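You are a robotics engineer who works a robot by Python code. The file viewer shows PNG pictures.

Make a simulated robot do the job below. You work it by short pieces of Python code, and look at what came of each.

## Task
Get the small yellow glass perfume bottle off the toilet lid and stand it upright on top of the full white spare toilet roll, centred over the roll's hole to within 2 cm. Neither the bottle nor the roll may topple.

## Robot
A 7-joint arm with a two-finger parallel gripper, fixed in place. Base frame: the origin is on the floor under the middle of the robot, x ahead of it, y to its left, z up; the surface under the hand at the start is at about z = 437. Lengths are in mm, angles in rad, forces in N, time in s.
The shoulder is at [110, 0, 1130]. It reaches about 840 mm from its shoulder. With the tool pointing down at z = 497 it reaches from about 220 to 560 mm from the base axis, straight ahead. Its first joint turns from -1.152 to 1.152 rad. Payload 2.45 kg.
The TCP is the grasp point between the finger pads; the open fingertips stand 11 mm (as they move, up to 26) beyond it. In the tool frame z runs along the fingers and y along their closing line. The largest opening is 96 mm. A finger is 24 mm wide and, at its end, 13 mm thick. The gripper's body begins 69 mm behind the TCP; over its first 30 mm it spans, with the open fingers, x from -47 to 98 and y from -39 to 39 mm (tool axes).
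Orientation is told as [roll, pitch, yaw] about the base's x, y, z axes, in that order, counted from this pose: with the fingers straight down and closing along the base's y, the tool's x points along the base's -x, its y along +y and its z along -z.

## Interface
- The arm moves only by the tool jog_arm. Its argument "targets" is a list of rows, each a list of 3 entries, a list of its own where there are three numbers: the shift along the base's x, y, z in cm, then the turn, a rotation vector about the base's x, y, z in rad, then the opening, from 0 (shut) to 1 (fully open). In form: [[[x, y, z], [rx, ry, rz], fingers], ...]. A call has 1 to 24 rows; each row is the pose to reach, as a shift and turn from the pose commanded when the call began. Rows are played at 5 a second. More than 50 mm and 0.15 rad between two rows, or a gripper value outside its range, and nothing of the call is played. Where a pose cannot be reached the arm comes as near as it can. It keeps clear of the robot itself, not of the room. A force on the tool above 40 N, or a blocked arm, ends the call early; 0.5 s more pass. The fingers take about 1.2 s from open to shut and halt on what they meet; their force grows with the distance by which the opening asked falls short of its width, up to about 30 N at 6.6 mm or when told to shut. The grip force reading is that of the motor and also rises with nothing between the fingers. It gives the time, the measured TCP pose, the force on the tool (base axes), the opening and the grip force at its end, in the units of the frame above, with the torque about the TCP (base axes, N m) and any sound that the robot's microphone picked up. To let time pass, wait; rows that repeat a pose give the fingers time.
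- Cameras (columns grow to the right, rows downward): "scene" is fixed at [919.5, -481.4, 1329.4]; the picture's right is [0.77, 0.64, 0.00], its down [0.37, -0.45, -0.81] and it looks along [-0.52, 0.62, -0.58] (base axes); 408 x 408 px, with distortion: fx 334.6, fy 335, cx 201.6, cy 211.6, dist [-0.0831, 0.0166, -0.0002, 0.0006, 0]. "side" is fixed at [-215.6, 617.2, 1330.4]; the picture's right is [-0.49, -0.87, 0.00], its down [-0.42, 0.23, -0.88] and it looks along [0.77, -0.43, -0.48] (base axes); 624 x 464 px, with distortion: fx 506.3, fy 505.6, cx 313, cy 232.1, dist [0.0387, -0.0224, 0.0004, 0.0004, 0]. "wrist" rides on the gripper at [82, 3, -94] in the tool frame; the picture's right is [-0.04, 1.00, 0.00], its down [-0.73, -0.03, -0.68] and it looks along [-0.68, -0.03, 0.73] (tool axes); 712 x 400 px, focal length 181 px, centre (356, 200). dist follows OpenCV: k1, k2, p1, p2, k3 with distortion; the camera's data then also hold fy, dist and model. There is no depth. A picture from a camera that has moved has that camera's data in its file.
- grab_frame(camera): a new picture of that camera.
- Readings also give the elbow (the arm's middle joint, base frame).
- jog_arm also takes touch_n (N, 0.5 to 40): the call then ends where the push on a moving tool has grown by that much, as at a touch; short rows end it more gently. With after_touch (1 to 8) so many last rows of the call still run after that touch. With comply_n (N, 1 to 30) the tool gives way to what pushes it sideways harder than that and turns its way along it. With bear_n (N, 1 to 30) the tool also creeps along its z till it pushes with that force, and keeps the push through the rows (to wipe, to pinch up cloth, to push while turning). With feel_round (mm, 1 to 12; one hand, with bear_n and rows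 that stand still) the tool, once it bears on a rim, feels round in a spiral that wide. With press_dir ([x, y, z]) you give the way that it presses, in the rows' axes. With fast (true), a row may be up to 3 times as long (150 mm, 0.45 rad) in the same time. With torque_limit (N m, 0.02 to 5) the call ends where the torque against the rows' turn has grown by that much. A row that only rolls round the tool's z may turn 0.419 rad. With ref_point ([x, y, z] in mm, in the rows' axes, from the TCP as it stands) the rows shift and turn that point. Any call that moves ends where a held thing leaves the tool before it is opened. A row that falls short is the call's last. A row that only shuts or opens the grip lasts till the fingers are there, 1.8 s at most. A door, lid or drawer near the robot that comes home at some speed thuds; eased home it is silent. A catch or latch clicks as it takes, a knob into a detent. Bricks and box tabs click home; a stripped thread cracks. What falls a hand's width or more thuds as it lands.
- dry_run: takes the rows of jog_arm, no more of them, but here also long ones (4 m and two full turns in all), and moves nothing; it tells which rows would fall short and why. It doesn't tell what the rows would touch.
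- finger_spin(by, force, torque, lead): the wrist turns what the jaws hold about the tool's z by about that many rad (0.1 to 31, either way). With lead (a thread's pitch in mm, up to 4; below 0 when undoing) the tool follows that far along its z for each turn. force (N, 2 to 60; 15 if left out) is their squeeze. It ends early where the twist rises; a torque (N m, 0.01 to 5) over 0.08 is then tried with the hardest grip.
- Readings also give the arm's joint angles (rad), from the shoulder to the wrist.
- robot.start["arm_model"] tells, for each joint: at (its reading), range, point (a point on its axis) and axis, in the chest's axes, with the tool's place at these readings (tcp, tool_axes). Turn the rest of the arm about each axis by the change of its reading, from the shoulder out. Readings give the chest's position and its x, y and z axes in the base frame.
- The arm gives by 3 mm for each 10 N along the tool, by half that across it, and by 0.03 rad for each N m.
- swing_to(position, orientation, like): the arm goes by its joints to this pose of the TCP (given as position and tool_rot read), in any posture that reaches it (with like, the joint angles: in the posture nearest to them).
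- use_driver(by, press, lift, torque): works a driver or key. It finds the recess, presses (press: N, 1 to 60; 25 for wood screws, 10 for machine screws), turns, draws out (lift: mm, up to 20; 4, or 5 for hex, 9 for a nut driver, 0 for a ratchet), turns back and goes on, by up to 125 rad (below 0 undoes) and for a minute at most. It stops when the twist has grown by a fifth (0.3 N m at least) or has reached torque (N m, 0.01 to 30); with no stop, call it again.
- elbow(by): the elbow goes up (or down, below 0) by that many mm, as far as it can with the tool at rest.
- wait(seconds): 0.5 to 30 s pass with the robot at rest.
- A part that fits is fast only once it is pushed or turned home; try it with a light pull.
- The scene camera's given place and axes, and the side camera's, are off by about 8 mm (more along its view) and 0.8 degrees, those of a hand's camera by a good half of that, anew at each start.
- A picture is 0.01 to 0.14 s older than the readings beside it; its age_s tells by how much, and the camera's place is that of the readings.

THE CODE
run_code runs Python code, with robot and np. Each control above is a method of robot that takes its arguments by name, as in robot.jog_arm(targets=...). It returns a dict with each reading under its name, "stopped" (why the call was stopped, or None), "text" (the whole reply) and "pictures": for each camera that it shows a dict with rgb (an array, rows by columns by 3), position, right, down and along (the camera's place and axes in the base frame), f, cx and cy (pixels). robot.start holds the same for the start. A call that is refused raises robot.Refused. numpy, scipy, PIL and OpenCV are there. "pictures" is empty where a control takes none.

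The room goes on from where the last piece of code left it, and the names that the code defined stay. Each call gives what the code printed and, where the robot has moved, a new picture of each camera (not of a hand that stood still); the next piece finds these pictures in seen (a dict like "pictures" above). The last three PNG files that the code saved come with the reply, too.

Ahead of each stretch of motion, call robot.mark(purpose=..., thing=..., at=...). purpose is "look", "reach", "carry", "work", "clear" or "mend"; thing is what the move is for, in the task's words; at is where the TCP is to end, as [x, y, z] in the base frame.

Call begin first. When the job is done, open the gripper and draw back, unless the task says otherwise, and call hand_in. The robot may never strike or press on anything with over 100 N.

Request:
begin()

```text
The code runs in /workdir/runs/start0.
time_s: 0.0
position: [434.4, -28.4, 1081.4]
tool_rot: [0.001, 0.001, 0.001]
wrist_force: [0.0, -0.6, 0.3]
torque: [-0.03, 0.02, -0.03]
width: 96.0
gripper_force: 0.0
joint angles: [0.087, 0.12, -0.007, 2.061, 0.002, 0.96, -0.094]
elbow: [174.8, -6.3, 1447.1]
chest position: [109.5, 0.7, 1130.0]
chest axes: [[1.0, 0.0, 0.0], [0.0, 1.0, 0.0], [0.0, 0.0, 1.0]]
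at 0 s; pictures: scene, wrist, side
```

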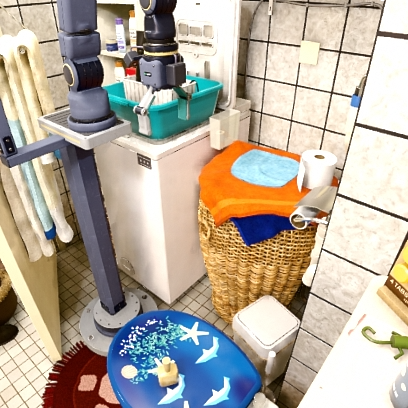

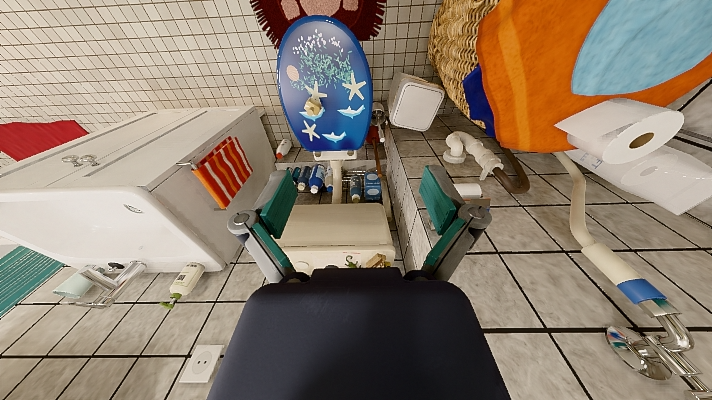

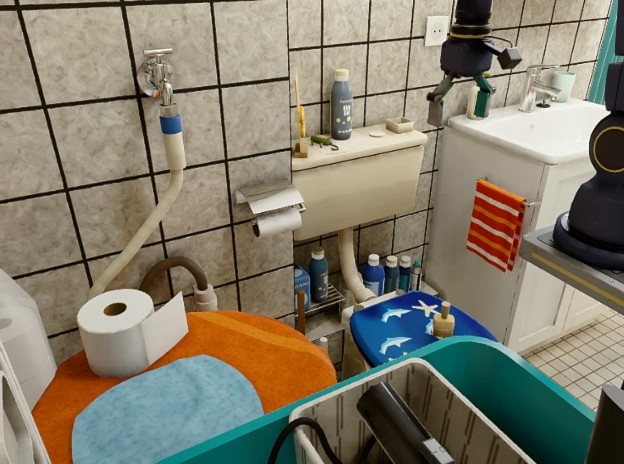

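```python
from PIL import Image
import cv2
s=robot.start
print({k:(v if k not in('pictures','text') else None) for k,v in s.items()})
P=s['pictures']
for c in P:
    print(c,{k:v for k,v in P[c].items() if k!='rgb'})
def crop(p,box,sc,name):
    im=Image.fromarray(p['rgb']).crop(box)
    im=im.resize((im.width*sc,im.height*sc),Image.BICUBIC); im.save(name)
crop(P['scene'],(130,330,210,408),10,'a.png')
crop(P['side'],(405,280,485,360),10,'b.png')
crop(P['wrist'],(275,65,355,145),10,'c.png')
```

```text
{'stopped': None, 'text': None, 'time_s': 0.0, 'position': [434.4, -28.4, 1081.4], 'tool_rot': [0.001, 0.001, 0.001], 'wrist_force': [0.0, -0.6, 0.3], 'torque': [-0.03, 0.02, -0.03], 'width': 96.0, 'gripper_force': 0.0, 'joint angles': [0.087, 0.12, -0.007, 2.061, 0.002, 0.96, -0.094], 'elbow': [174.8, -6.3, 1447.1], 'chest position': [109.5, 0.7, 1130.0], 'chest axes': [[1.0, 0.0, 0.0], [0.0, 1.0, 0.0], [0.0, 0.0, 1.0]], 'pictures': None, 'arm_model': {'at': [0.08692, 0.1206, -0.00646, 2.06088, 0.00087, 0.96011, -0.0939], 'range': [[-1.11701, 1.11701], [-1.46608, 2.05949], [-2.56563, 2.56563], [0.03491, 2.56563], [-2.86234, 2.86234], [-2.00713, 2.00713], [-3.00197, 3.00197]], 'point': [[0.0, 0.0, -116.0], [0.0, 0.0, 0.0], [11.6, -1.0, 96.0], [66.1, -5.9, 316.7], [159.7, -14.7, 284.9], [324.7, -30.2, 168.8], [324.7, -30.2, 103.8]], 'axis': [[0.0, 0.0, -1.0], [0.0867, 0.9962, 0.0], [0.1199, -0.0104, 0.9927], [0.0932, 0.9957, -0.0008], [0.8156, -0.0768, -0.5735], [0.0937, 0.9956, -0.0001], [-0.0001, 0.0, -1.0]], 'slides': [False, False, False, False, False, False, False], 'tcp': [324.7, -30.3, -47.8], 'tool_axes': [[-1.0, -0.0001, 0.0001], [-0.0001, 1.0, 0.0], [-0.0001, 0.0, -1.0]]}}
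scene {'position': array([ 919.5, -481.4, 1329.4]), 'right': array([0.7664, 0.6424, 0.    ]), 'down': array([ 0.3742, -0.4464, -0.8128]), 'along': array([-0.5222,  0.6229, -0.5825]), 'f': 334.6, 'cx': 201.6, 'cy': 211.6, 'fy': 335.0, 'dist': array([-0.0831,  0.0166, -0.0002,  0.0006,  0.    ]), 'model': 'radial', 'age_s': 0.038}
wrist {'position': array([ 353.3,  -27.2, 1174.9]), 'right': array([3.790e-02, 9.993e-01, 5.000e-04]), 'down': array([ 0.7338, -0.0282,  0.6787]), 'along': array([ 0.6783, -0.0253, -0.7344]), 'f': 181.4, 'cx': 356.0, 'cy': 200.0, 'age_s': 0.022}
side {'position': array([-215.6,  617.2, 1330.4]), 'right': array([-0.4861, -0.8739,  0.    ]), 'down': array([-0.4222,  0.2348, -0.8755]), 'along': array([ 0.7652, -0.4256, -0.4831]), 'f': 506.3, 'cx': 313.0, 'cy': 232.1, 'fy': 505.6, 'dist': array([ 0.0387, -0.0224,  0.0004,  0.0004,  0.    ]), 'model': 'radial', 'age_s': 0.023}
at 0 s; pictures: a.png, b.png, c.png
```

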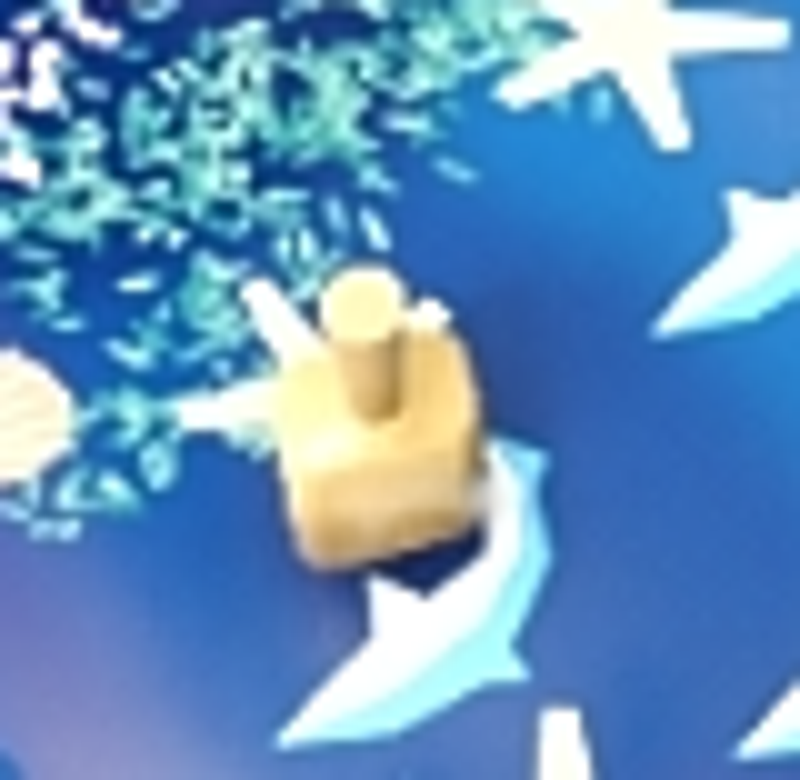

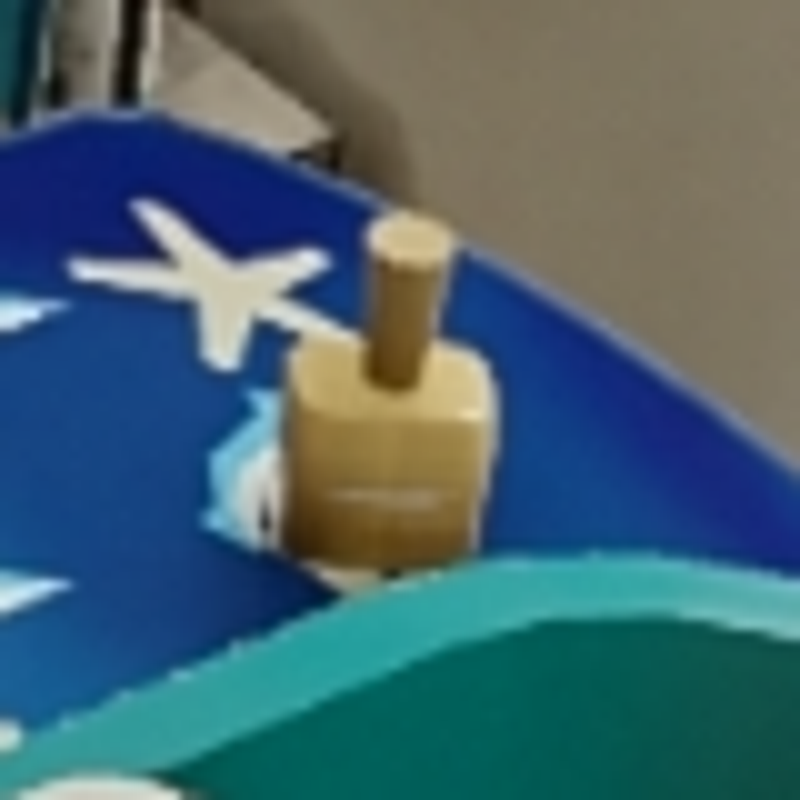

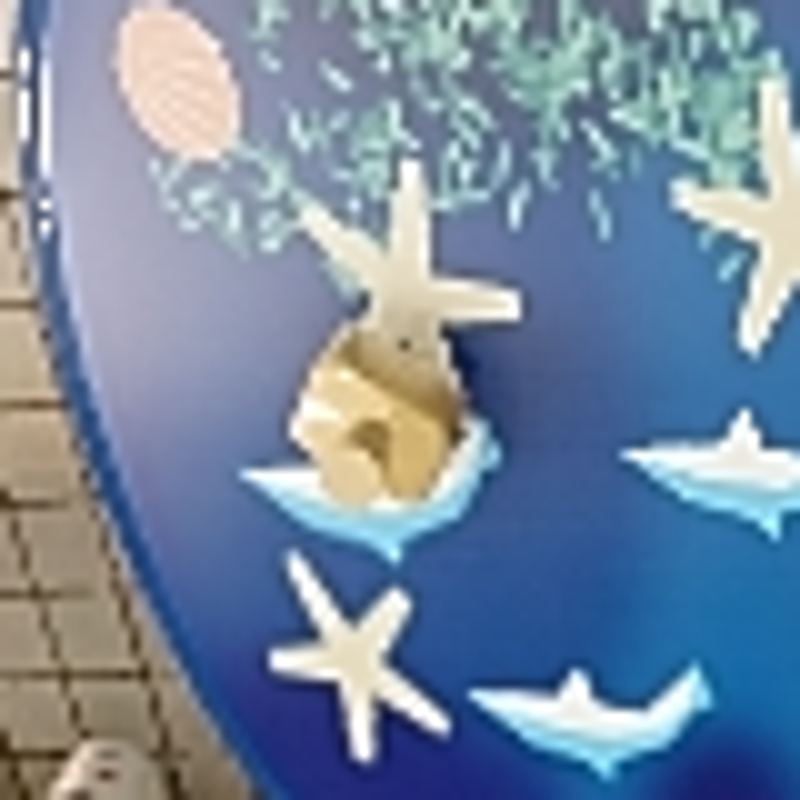

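```python
def ray(p,u,v):
    K=np.array([[p['f'],0,p['cx']],[0,p.get('fy',p['f']),p['cy']],[0,0,1.]])
    d=p.get('dist',np.zeros(5))
    x,y=cv2.undistortPoints(np.array([[[u,v]]],float),K,np.array(d,float))[0,0]
    r=x*p['right']+y*p['down']+p['along']
    return np.array(p['position'],float),r/np.linalg.norm(r)
def proj(p,X):
    X=np.atleast_2d(np.array(X,float))-p['position']
    c=np.stack([X@p['right'],X@p['down'],X@p['along']],1)
    K=np.array([[p['f'],0,p['cx']],[0,p.get('fy',p['f']),p['cy']],[0,0,1.]])
    d=np.array(p.get('dist',np.zeros(5)),float)
    return cv2.projectPoints(c,np.zeros(3),np.zeros(3),K,d)[0][:,0]
def tri(obs):
    A=np.zeros((3,3));b=np.zeros(3);R=[ray(*o) for o in obs]
    for o,r in R:
        M=np.eye(3)-np.outer(r,r);A+=M;b+=M@o
    X=np.linalg.solve(A,b)
    return X.round(1),[round(float(np.linalg.norm(np.cross(X-o,r))),1) for o,r in R]
def onz(p,u,v,z):
    o,r=ray(p,u,v);return (o+r*(z-o[2])/r[2]).round(1)
def cp(box,sc,x,y): return (box[0]+x/sc-0.5,box[1]+y/sc-0.5)
A=lambda x,y:(P['scene'],*cp((130,330),10,x,y))
B=lambda x,y:(P['side'],*cp((405,280),10,x,y))
C=lambda x,y:(P['wrist'],*cp((275,65),10,x,y))
print('cap top',tri([A(362,303),B(410,238),C(353,478)]),tri([A(362,303),B(410,238)]))
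print('cap base',tri([A(378,400),B(397,375)]))
print('dolphin tip',tri([A(652,335),B(75,583),C(622,456)]))
print('dolphin1 tail',tri([A(545,455),B(202,522),C(498,462)]))
for q in [(275,385),(455,335),(480,440),(300,485)]: print('sc',onz(*A(*q),495))
for q in [(290,410),(490,420),(485,355),(295,340)]: print('si',onz(*B(*q),495))
for q in [(325,360),(460,425),(420,510),(290,435)]: print('wr',onz(*C(*q),495))
crop(P['scene'],(280,135,360,215),10,'a.png')
crop(P['side'],(60,270,220,400),6,'b.png')
crop(P['wrist'],(540,80,712,230),5,'c.png')
```

```text
cap top (array([ 546. , -189.8,  534.2]), [7.3, 6.9, 3.8]) (array([ 548.5, -191.6,  535.6]), [6.7, 6.7])
cap base (array([ 549.2, -193.1,  490.3]), [8.2, 8.2])
dolphin tip (array([ 570.2, -109.5,  436.8]), [9.1, 8.3, 2.9])
dolphin1 tail (array([ 571.4, -155.7,  437.1]), [8.8, 6.6, 3.6])
sc [ 533.7 -203.6  495. ]
sc [ 559.9 -162.6  495. ]
sc [ 585.1 -179.8  495. ]
sc [ 558.3 -218.7  495. ]
si [ 542.  -160.8  495. ]
si [ 514.1 -203.1  495. ]
si [ 534.9 -220.7  495. ]
si [ 563.7 -181.4  495. ]
wr [ 516.4 -199.1  495. ]
wr [ 538.4 -156.8  495. ]
wr [ 565.7 -175.9  495. ]
wr [ 539.3 -216.4  495. ]
at 0 s; pictures: a.png, b.png, c.png
```

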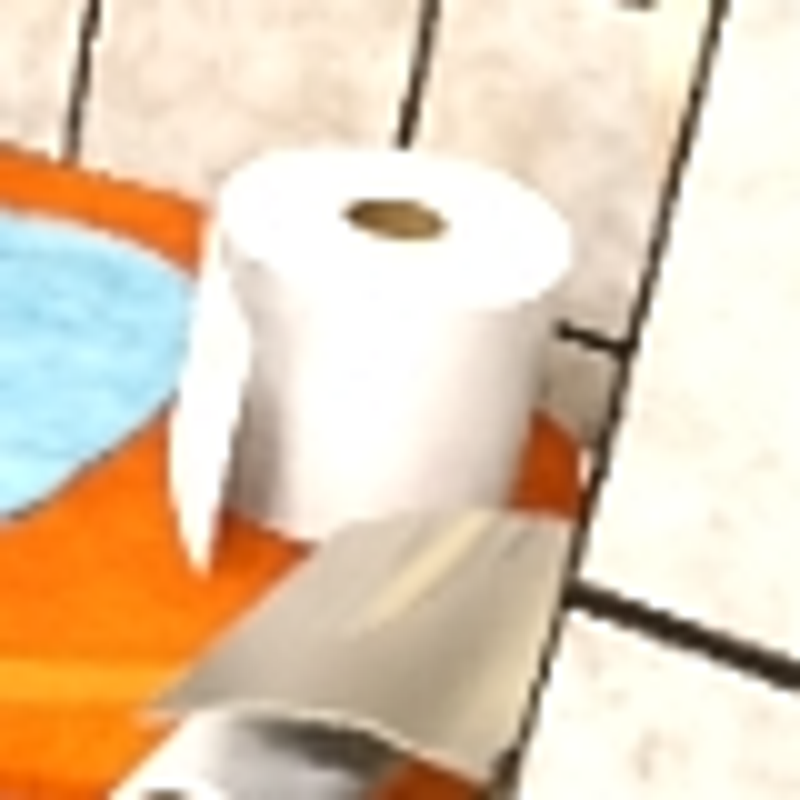

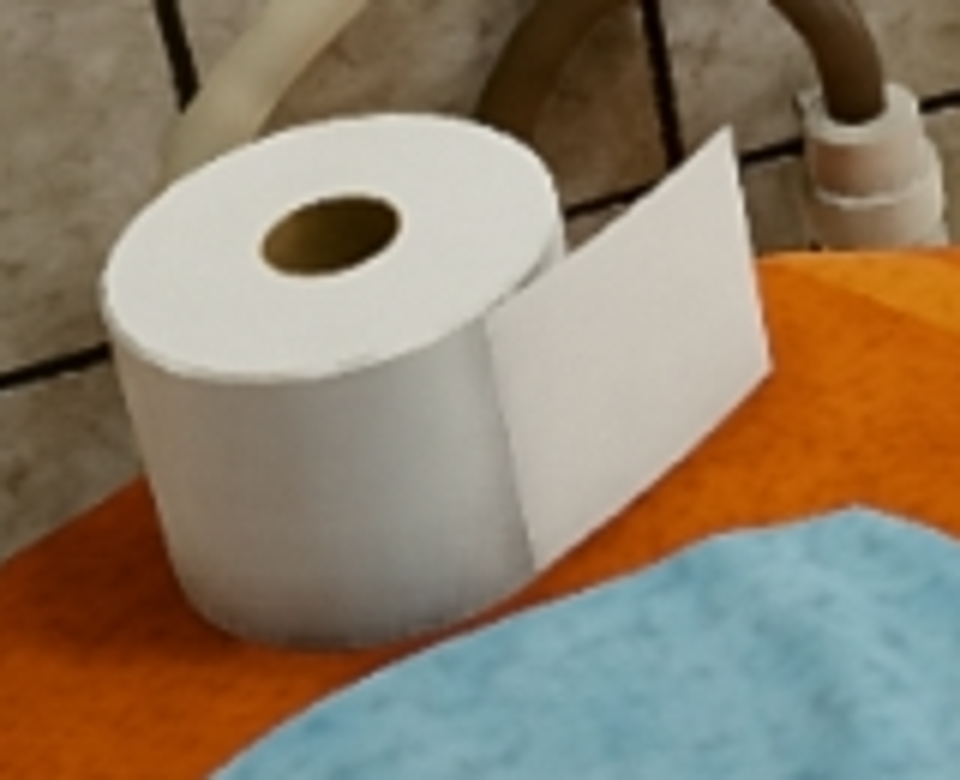

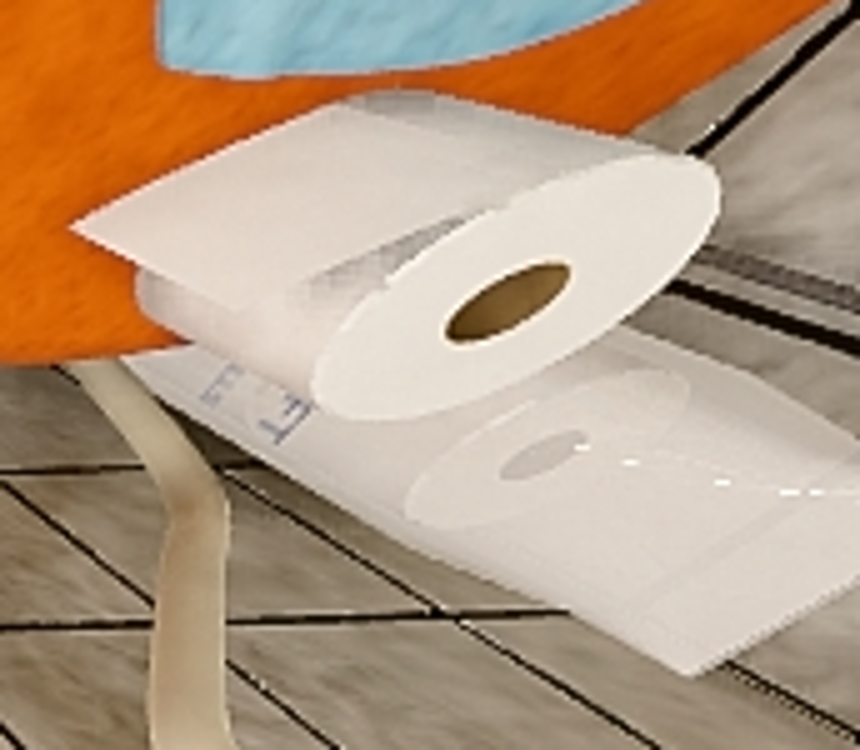

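```python
A2=lambda x,y:(P['scene'],*cp((280,135),10,x,y))
B2=lambda x,y:(P['side'],*cp((60,270),6,x,y))
C2=lambda x,y:(P['wrist'],*cp((540,80),5,x,y))
print('hole',tri([A2(395,219),B2(331,235),C2(508,303)]),tri([A2(395,219),B2(331,235)]),tri([B2(331,235),C2(508,303)]))
print('flap bottom',tri([A2(203,578),B2(772,370),C2(70,228)]))
crop(P['scene'],(0,0,408,408),3,'a.png')
crop(P['side'],(0,0,624,464),2,'b.png')
crop(P['wrist'],(0,0,712,400),2,'c.png')
```

```text
hole (array([551.4, 579.6, 806.2]), [12.5, 6.7, 6.8]) (array([555. , 579.1, 808.4]), [9.3, 9.3]) (array([545.3, 574.4, 804.7]), [0.5, 0.5])
flap bottom (array([549.2, 466.8, 713.1]), [13.0, 7.8, 6.0])
at 0 s; pictures: a.png, b.png, c.png
```

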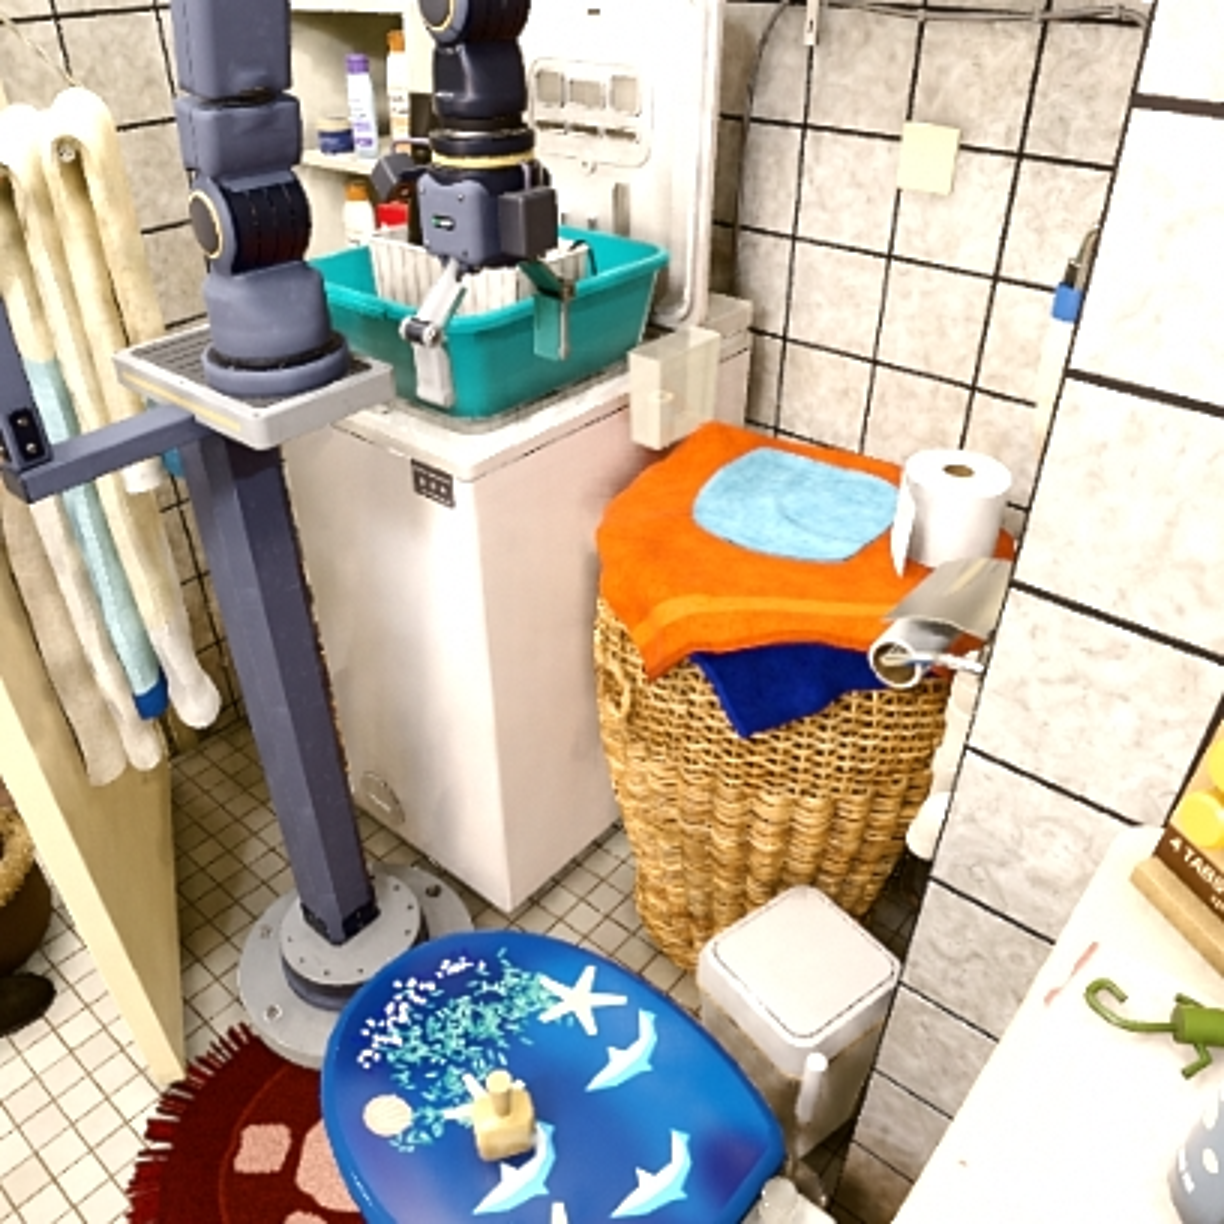

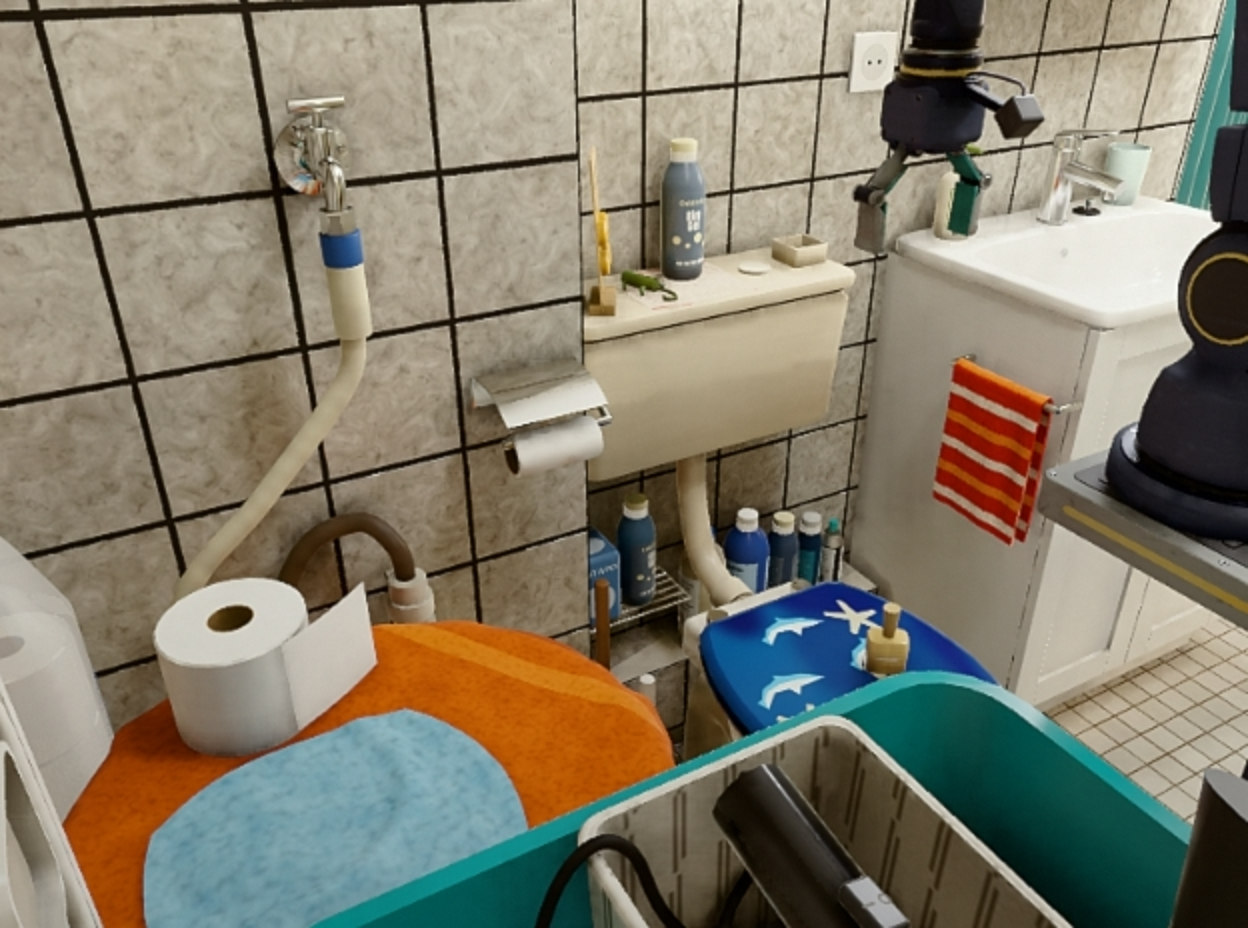

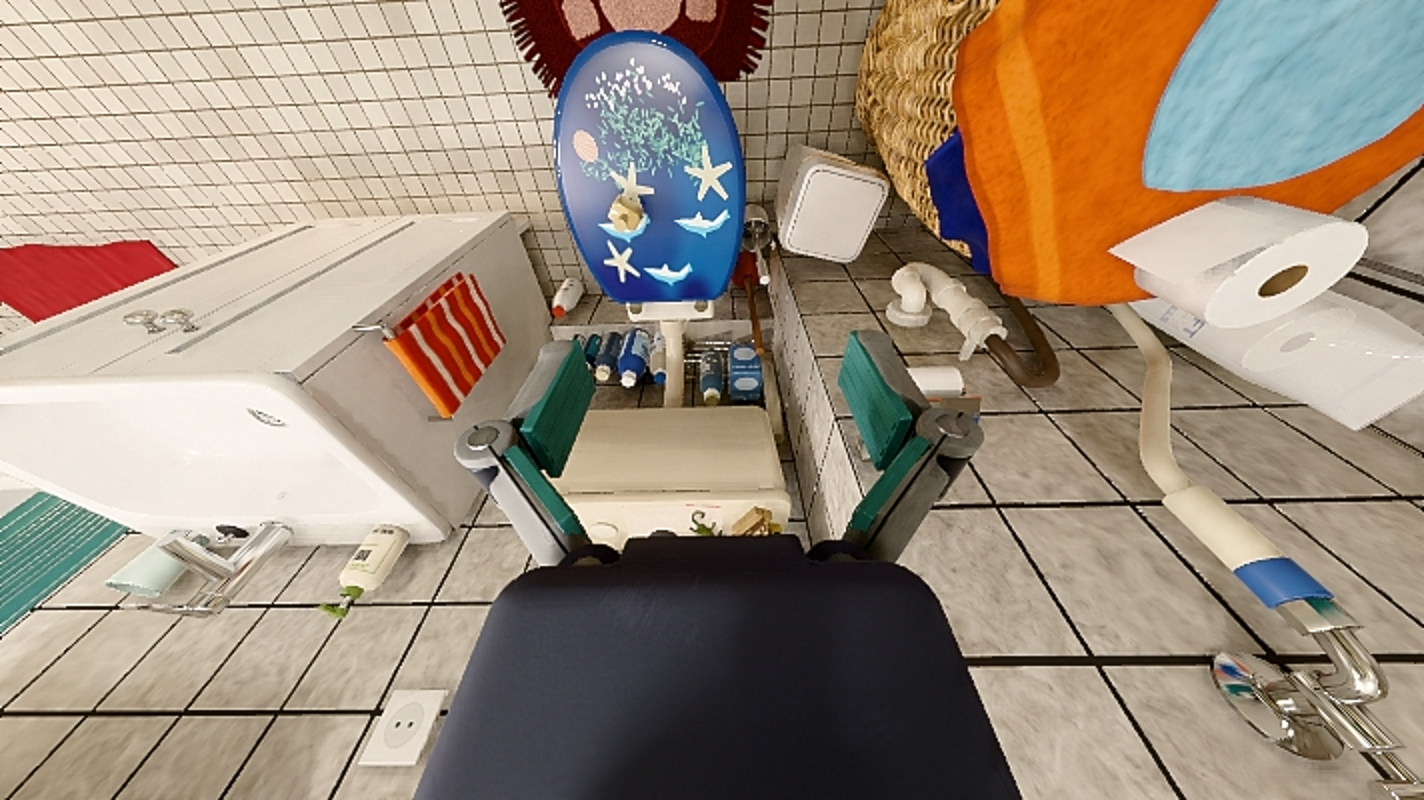

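```python
from scipy.spatial.transform import Rotation as Rot, Slerp
A3=lambda x,y:(P['scene'],*cp((0,0),3,x,y))
B3=lambda x,y:(P['side'],*cp((0,0),2,x,y))
C3=lambda x,y:(P['wrist'],*cp((0,0),2,x,y))
print('blue cuff',tri([B3(342,248),C3(1283,583),A3(1068,302)]))
print('holder roll end',tri([B3(513,458),C3(962,381)]), tri([B3(598,436),A3(893,662)]))
print('cistern corner',tri([B3(680,296),A3(1100,990)]))
print('basin corner',tri([B3(925,675),A3(470,322)]))
R0=np.diag([-1.,1,-1])
def Rof(rpy): return Rot.from_euler('xyz',rpy)
def tz(rpy): return Rof(rpy).apply([0,0,-1.])
cur={'p':np.array(s['position']),'r':Rof(s['tool_rot'])}
def row(p,r,g): return [list(map(float,(np.array(p)-cur['p'])/10)),list(map(float,(r*cur['r'].inv()).as_rotvec())),g]
for tilt in (0.6,0.7,0.8):
    g=[0,-tilt,np.radians(-32)];pl=[0,-tilt,np.radians(52)]
    G=np.array([543,-188,473.]);L=np.array([548,577,842.])
    rows=[row(G-100*tz(g),Rof(g),1),row(G,Rof(g),1),row(G+[-10,5,120],Rof(g),1),row([520,100,860],Rof([0,-tilt,0.2]),1),row(L+[0,0,60],Rof(pl),1),row(L,Rof(pl),1)]
    print(tilt,robot.dry_run(targets=rows)['text'])
```

```text
blue cuff (array([ 675.1,  414. , 1067.3]), [4.5, 6.4, 9.5])
holder roll end (array([651.8, 270.5, 827.9]), [0.1, 0.1]) (array([671.9, 169.8, 825.8]), [10.3, 10.3])
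cistern corner (array([913.3, -82.6, 870.5]), [11.7, 11.7])
basin corner (array([ 81.8, 272.2, 965. ]), [4.2, 4.2])
0.6 would fall short: row 2 (row 2: joint 2 at its end (1 is at the shoulder); short by 13.0 mm and 0.0 rad; another posture of the arm reaches the last pose)
0.7 would fall short: row 2 (row 2: joint 2 at its end (1 is at the shoulder); short by 24.0 mm and 0.0 rad; another posture of the arm reaches the last pose)
0.8 would fall short: row 2 (row 2: joint 2 at its end (1 is at the shoulder); short by 43.0 mm and 0.0 rad; another posture of the arm reaches the last pose)
at 0 s; pictures: scene, wrist, side
```

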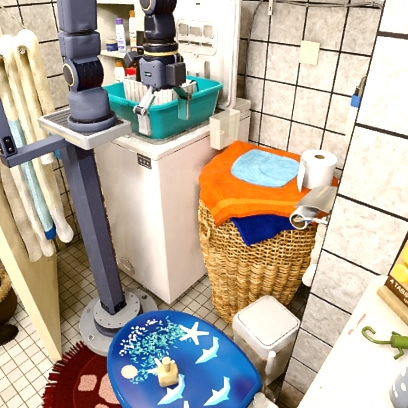

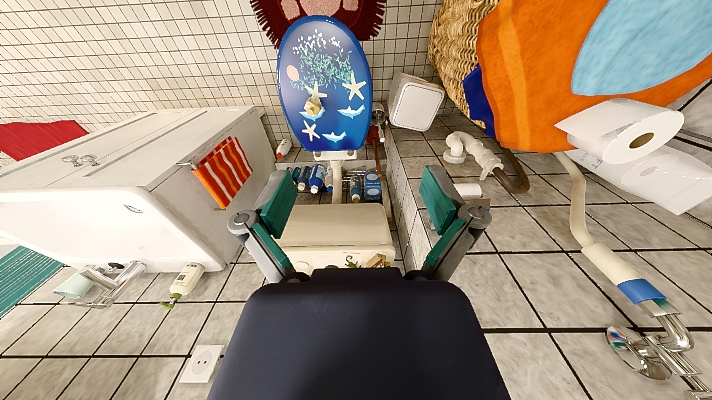

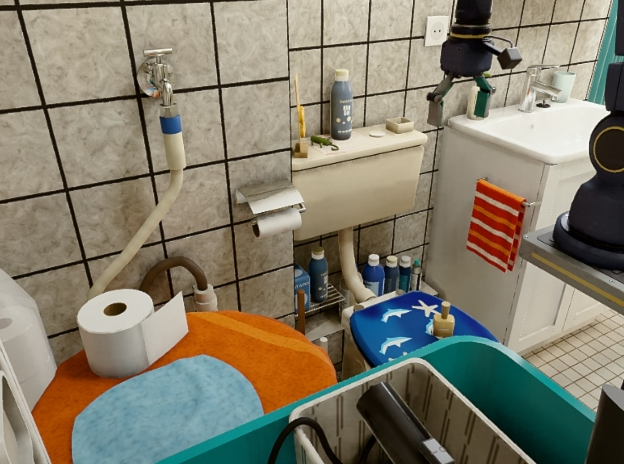

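```python
for tilt in (0.3,0.35,0.4,0.45,0.5,0.55):
  for zg in (473,480):
    g=[0,-tilt,np.radians(-32)];pl=[0,-tilt,np.radians(52)]
    G=np.array([543,-188,zg]);L=np.array([548,577,806+zg-437])
    rows=[row(G-100*tz(g),Rof(g),1),row(G,Rof(g),1),row(G+[-10,5,120],Rof(g),1),row([520,100,860],Rof([0,-tilt,0.2]),1),row(L+[0,0,40],Rof(pl),1),row(L,Rof(pl),1)]
    print(tilt,zg,robot.dry_run(targets=rows)['text'])
am=s['arm_model'];chest=np.array(s['chest position'])
def fk(q):
    p=np.array(am['tcp']);R=np.eye(3)
    for i in range(6,-1,-1):
        a=np.array(am['axis'][i]);a/=np.linalg.norm(a)
        M=Rot.from_rotvec(a*(q[i]-am['at'][i])).as_matrix();c=np.array(am['point'][i])
        p=M@(p-c)+c;R=M@R
    return p+chest,Rot.from_matrix(R)
from scipy.optimize import least_squares
lo,hi=np.array(am['range']).T
def ik(p,r,q0):
    f=lambda q:np.r_[fk(q)[0]-p,300*(fk(q)[1]*r.inv()).as_rotvec(),0.3*(q-q0)]
    o=least_squares(f,np.clip(q0,lo+1e-3,hi-1e-3),bounds=(lo,hi));return o.x.round(3),np.linalg.norm(o.fun[:6]).round(1)
for tilt in (0.3,0.4,0.45,0.5,0.55,0.6):
    print(tilt,ik([543,-188,475],Rof([0,-tilt,np.radians(-32)]),np.array([0.4,1.8,0,0.5,0,0.3,0])),ik([548,577,844],Rof([0,-tilt,np.radians(52)]),np.array([-0.9,1.3,0,0.5,0,0.8,0])))
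```

```text
0.3 473 would fall short: row 2, 5, 6 (row 2: joint 2 at its end (1 is at the shoulder); short by 6.0 mm and 0.0 rad; no clear posture reaches the last pose from here)
0.3 480 would fall short: row 5, 6 (row 5: the arm is stretched; short by 46.0 mm and 0.07 rad; no clear posture reaches the last pose from here)
0.35 473 would fall short: row 2, 5, 6 (row 2: joint 2 at its end (1 is at the shoulder); short by 5.0 mm and 0.0 rad; no clear posture reaches the last pose from here; it does with the tool turned by [0.419, -0.332, 0.0] rad about the base axes)
0.35 480 would fall short: row 5, 6 (row 5: the arm is stretched; short by 34.0 mm and 0.052 rad; no clear posture reaches the last pose from here; it does with the tool turned by [0.419, -0.332, 0.0] rad about the base axes)
0.4 473 would fall short: row 2, 5, 6 (row 2: joint 2 at its end (1 is at the shoulder); short by 5.0 mm and 0.0 rad; no clear posture reaches the last pose from here; it does with the tool turned by [0.419, -0.332, 0.0] rad about the base axes)
0.4 480 would fall short: row 5, 6 (row 5: the arm is stretched; short by 21.0 mm and 0.035 rad; no clear posture reaches the last pose from here; it does with the tool turned by [0.419, -0.332, 0.0] rad about the base axes)
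0.45 473 would fall short: row 2, 5, 6 (row 2: joint 2 at its end (1 is at the shoulder); short by 5.0 mm and 0.0 rad; no clear posture reaches the last pose from here; it does with the tool turned by [0.419, -0.332, 0.0] rad about the base axes)
0.45 480 would fall short: row 5, 6 (row 5: the arm is stretched; short by 9.0 mm and 0.017 rad; no clear posture reaches the last pose from here; it does with the tool turned by [0.419, -0.332, 0.0] rad about the base axes)
0.5 473 would fall short: row 2 (row 2: joint 2 at its end (1 is at the shoulder); short by 6.0 mm and 0.0 rad; no clear posture reaches the last pose from here; it does with the tool turned by [0.419, -0.332, 0.0] rad about the base axes)
0.5 480 every row is in reach
0.55 473 would fall short: row 2 (row 2: joint 2 at its end (1 is at the shoulder); short by 9.0 mm and 0.0 rad; another posture of the arm reaches the last pose)
0.55 480 every row is in reach
0.3 (array([ 3.870e-01,  2.059e+00, -1.000e-03,  7.080e-01, -5.710e-01,
        9.000e-02,  7.340e-01]), np.float64(6.2)) (array([-0.927,  1.613, -0.069,  0.179,  0.069,  0.986,  0.008]), np.float64(35.6))
0.4 (array([ 3.790e-01,  2.059e+00, -1.000e-03,  7.760e-01,  6.620e-01,
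       -1.120e-01, -4.920e-01]), np.float64(4.6)) (array([-0.933,  1.626, -0.126,  0.179,  0.129,  0.904,  0.002]), np.float64(19.7))
0.45 (array([ 0.374,  2.059, -0.   ,  0.81 ,  0.434, -0.188, -0.261]), np.float64(5.1)) (array([-0.928,  1.632, -0.07 ,  0.179,  0.068,  0.86 ,  0.01 ]), np.float64(12.0))
0.5 (array([ 0.37 ,  2.059, -0.   ,  0.844,  0.342, -0.267, -0.165]), np.float64(6.5)) (array([-0.927,  1.64 , -0.048,  0.179,  0.042,  0.815,  0.014]), np.float64(4.5))
0.55 (array([ 0.365,  2.059, -0.   ,  0.876,  0.295, -0.345, -0.113]), np.float64(8.7)) (array([-0.924,  1.552, -0.007,  0.381, -0.004,  0.658,  0.021]), np.float64(0.0))
0.6 (array([ 0.361,  2.059, -0.   ,  0.907,  0.268, -0.421, -0.08 ]), np.float64(11.8)) (array([-0.926,  1.479, -0.01 ,  0.558, -0.003,  0.504,  0.023]), np.float64(0.0))
at 0 s; pictures: scene, wrist, side
```

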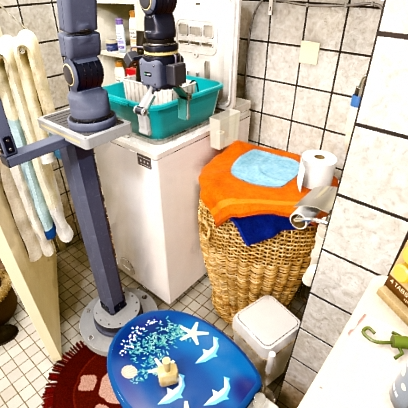

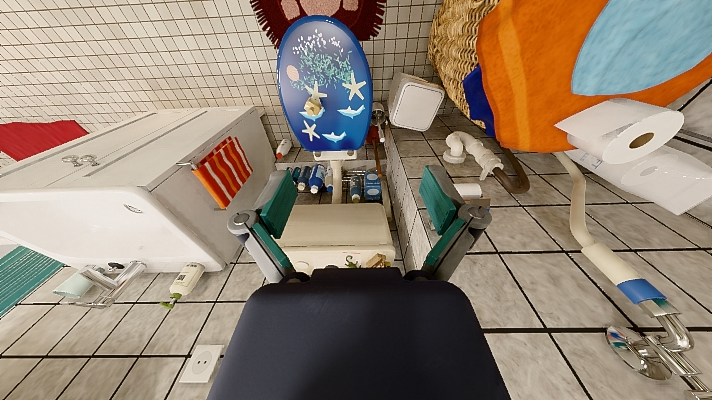

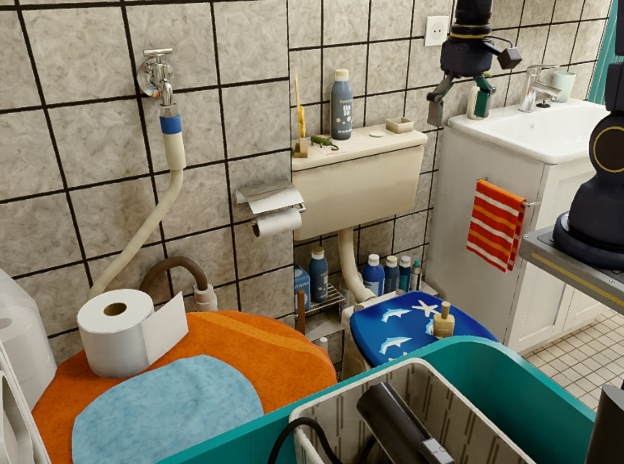

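```python
TILT=0.55
def ori(yawdeg,t=TILT): return Rof([0,-t,np.radians(yawdeg)])
def ease(t): return t*t*(3-2*t)
def line(p,r,n,g0,g1=None):
    g1=g0 if g1 is None else g1
    sl=Slerp([0,1],Rot.concatenate([cur['r'],r]))
    return [(cur['p']+(np.array(p)-cur['p'])*ease(k/n),sl(ease(k/n)),float(g0+(g1-g0)*k/n)) for k in range(1,n+1)]
def rows_of(path): return [row(*w) for w in path]
def sim(path,q):
    q=np.array(q)
    for p,r,g in path:
        q,e=ik(p,r,q);print(p.round(0),q,e)
    return q
def play(path,**k):
    o=robot.jog_arm(targets=rows_of(path),**k)
    if o['stopped'] is None: cur['p'],cur['r']=np.array(path[-1][0]),path[-1][1]
    else: cur['p'],cur['r']=np.array(o['position']),Rof(o['tool_rot'])
    print(o['text']);return o
G=np.array([543,-188,482.]);rg=ori(-32)
pre=G-90*rg.apply([0,0,-1.])
path=line(pre,rg,18,1.0)
sim(path,s['joint angles'])
print(robot.dry_run(targets=rows_of(path))['text'])
```

```text
[ 435.  -30. 1077.] [ 8.600e-02  1.290e-01 -7.000e-03  2.071e+00  1.000e-03  9.370e-01
 -9.000e-02] 0.0
[ 437.  -33. 1063.] [ 9.000e-02  1.500e-01 -1.200e-02  2.097e+00 -1.000e-03  8.770e-01
 -8.300e-02] 0.0
[ 439.  -38. 1043.] [ 0.095  0.186 -0.02   2.134 -0.004  0.781 -0.072] 0.0
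[ 443.  -45. 1015.] [ 0.101  0.242 -0.032  2.177 -0.007  0.655 -0.058] 0.0
[447. -54. 983.] [ 0.108  0.321 -0.046  2.216 -0.007  0.503 -0.043] 0.0
[452. -63. 946.] [ 1.160e-01  4.240e-01 -6.000e-02  2.245e+00 -1.000e-03  3.320e-01
 -2.800e-02] 0.0
[457. -74. 906.] [ 0.132  0.55  -0.068  2.256  0.012  0.153 -0.015] 0.0
[463. -85. 863.] [ 1.530e-01  6.950e-01 -6.700e-02  2.245e+00  2.700e-02 -2.400e-02
  1.000e-03] 0.0
[469. -96. 820.] [ 0.176  0.849 -0.063  2.207  0.042 -0.185  0.02 ] 0.0
[ 474. -107.  777.] [ 0.198  1.005 -0.059  2.144  0.057 -0.323  0.041] 0.0
[ 480. -118.  734.] [ 0.217  1.155 -0.056  2.06   0.074 -0.432  0.062] 0.0
[ 485. -128.  694.] [ 0.234  1.294 -0.054  1.96   0.092 -0.512  0.081] 0.0
[ 490. -138.  657.] [ 0.248  1.421 -0.052  1.85   0.111 -0.565  0.098] 0.0
[ 494. -146.  625.] [ 0.26   1.532 -0.052  1.738  0.13  -0.598  0.111] 0.0
[ 498. -153.  597.] [ 0.269  1.625 -0.052  1.633  0.148 -0.613  0.12 ] 0.0
[ 501. -158.  577.] [ 0.275  1.697 -0.053  1.545  0.164 -0.619  0.125] 0.0
[ 502. -162.  563.] [ 0.279  1.744 -0.054  1.485  0.175 -0.619  0.128] 0.0
[ 503. -163.  559.] [ 0.28   1.761 -0.054  1.463  0.179 -0.618  0.129] 0.0
every row is in reach
at 0 s; pictures: scene, wrist, side
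```

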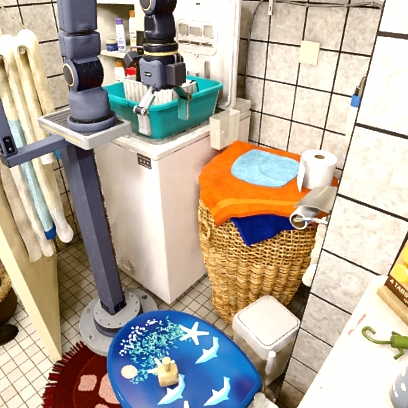

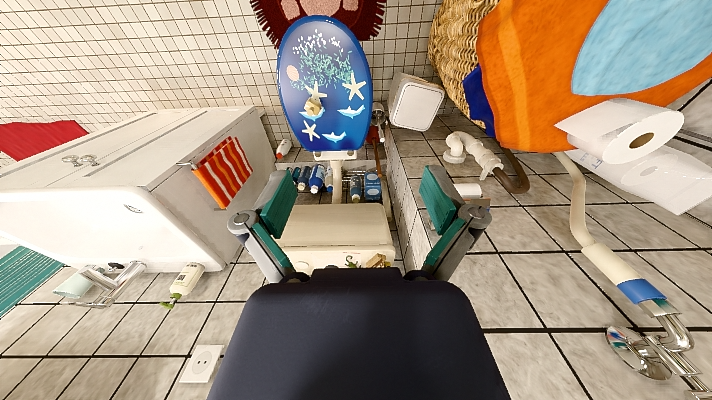

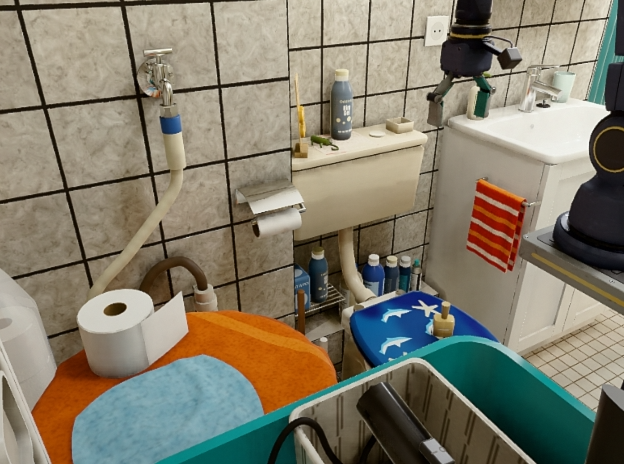

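```python
robot.mark(purpose='reach',thing='small yellow glass perfume bottle',at=G.tolist())
o=play(path)
```

```text
time_s: 4.0
position: [502.9, -165.6, 560.2]
tool_rot: [0.0, -0.553, -0.557]
wrist_force: [-0.3, 0.4, 0.2]
torque: [0.01, -0.01, -0.04]
width: 96.0
gripper_force: 0.0
joint angles: [0.286, 1.759, -0.054, 1.468, 0.173, -0.627, 0.129]
elbow: [409.7, -88.7, 1040.8]
joints allow a turn about the tool's z of: [4.189, -4.538]
chest position: [109.5, 0.7, 1130.0]
chest axes: [[1.0, 0.0, 0.0], [0.0, 1.0, 0.0], [0.0, 0.0, 1.0]]
at 4 s; pictures: scene, wrist, side
```

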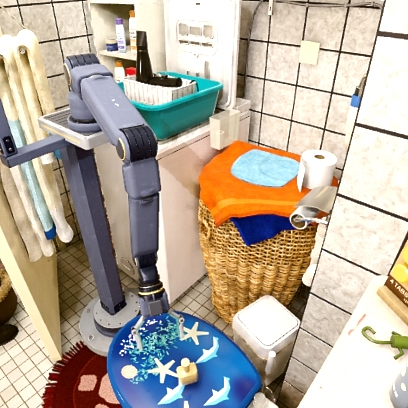

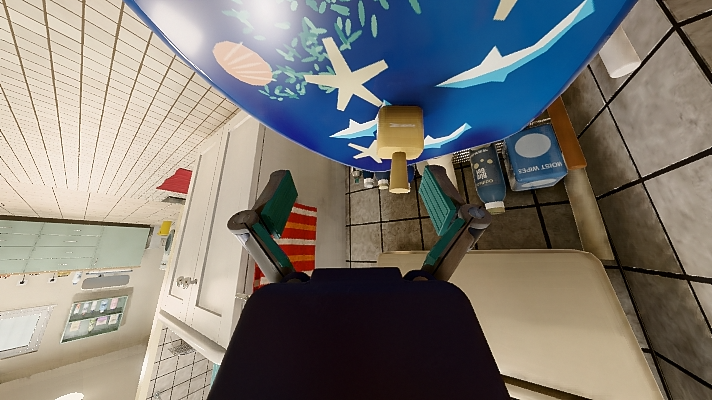

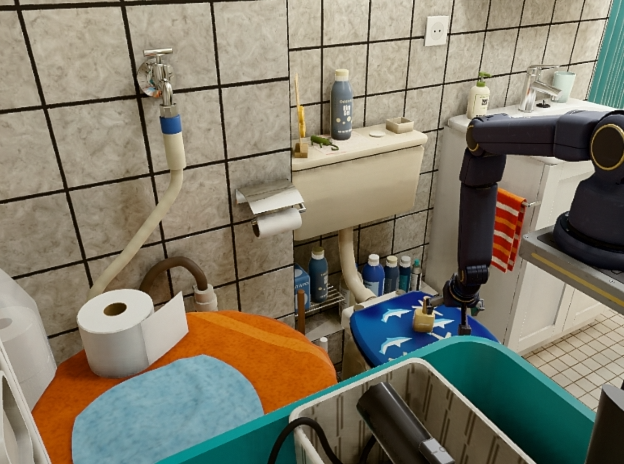

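```python
Q0=dict(seen)
Q={c:robot.grab_frame(camera=c)['pictures'][c] for c in ('scene','side','wrist')}
for c,b in (('scene',(170,355,205,390)),('side',(408,292,440,338)),('wrist',(370,100,430,200))):
    print(c,np.abs(Q[c]['rgb'][b[1]:b[3],b[0]:b[2]].astype(float)-Q0[c]['rgb'][b[1]:b[3],b[0]:b[2]]).mean())
print({k:v for k,v in Q['wrist'].items() if k!='rgb'})
crop(Q['scene'],(120,300,220,400),10,'a.png')
crop(Q['side'],(395,265,495,365),10,'b.png')
crop(Q['wrist'],(345,90,455,200),9,'c.png')
```

```text
scene 16.442448979591838
side 11.11616847826087
wrist 20.424333333333333
{'position': array([403.3, -99.4, 594.2]), 'right': array([0.5591, 0.8289, 0.0197]), 'down': array([ 0.2108, -0.165 ,  0.9635]), 'along': array([ 0.8018, -0.5346, -0.267 ]), 'f': 181.4, 'cx': 356.0, 'cy': 200.0, 'age_s': 0.021}
at 4 s; pictures: a.png, b.png, c.png
```

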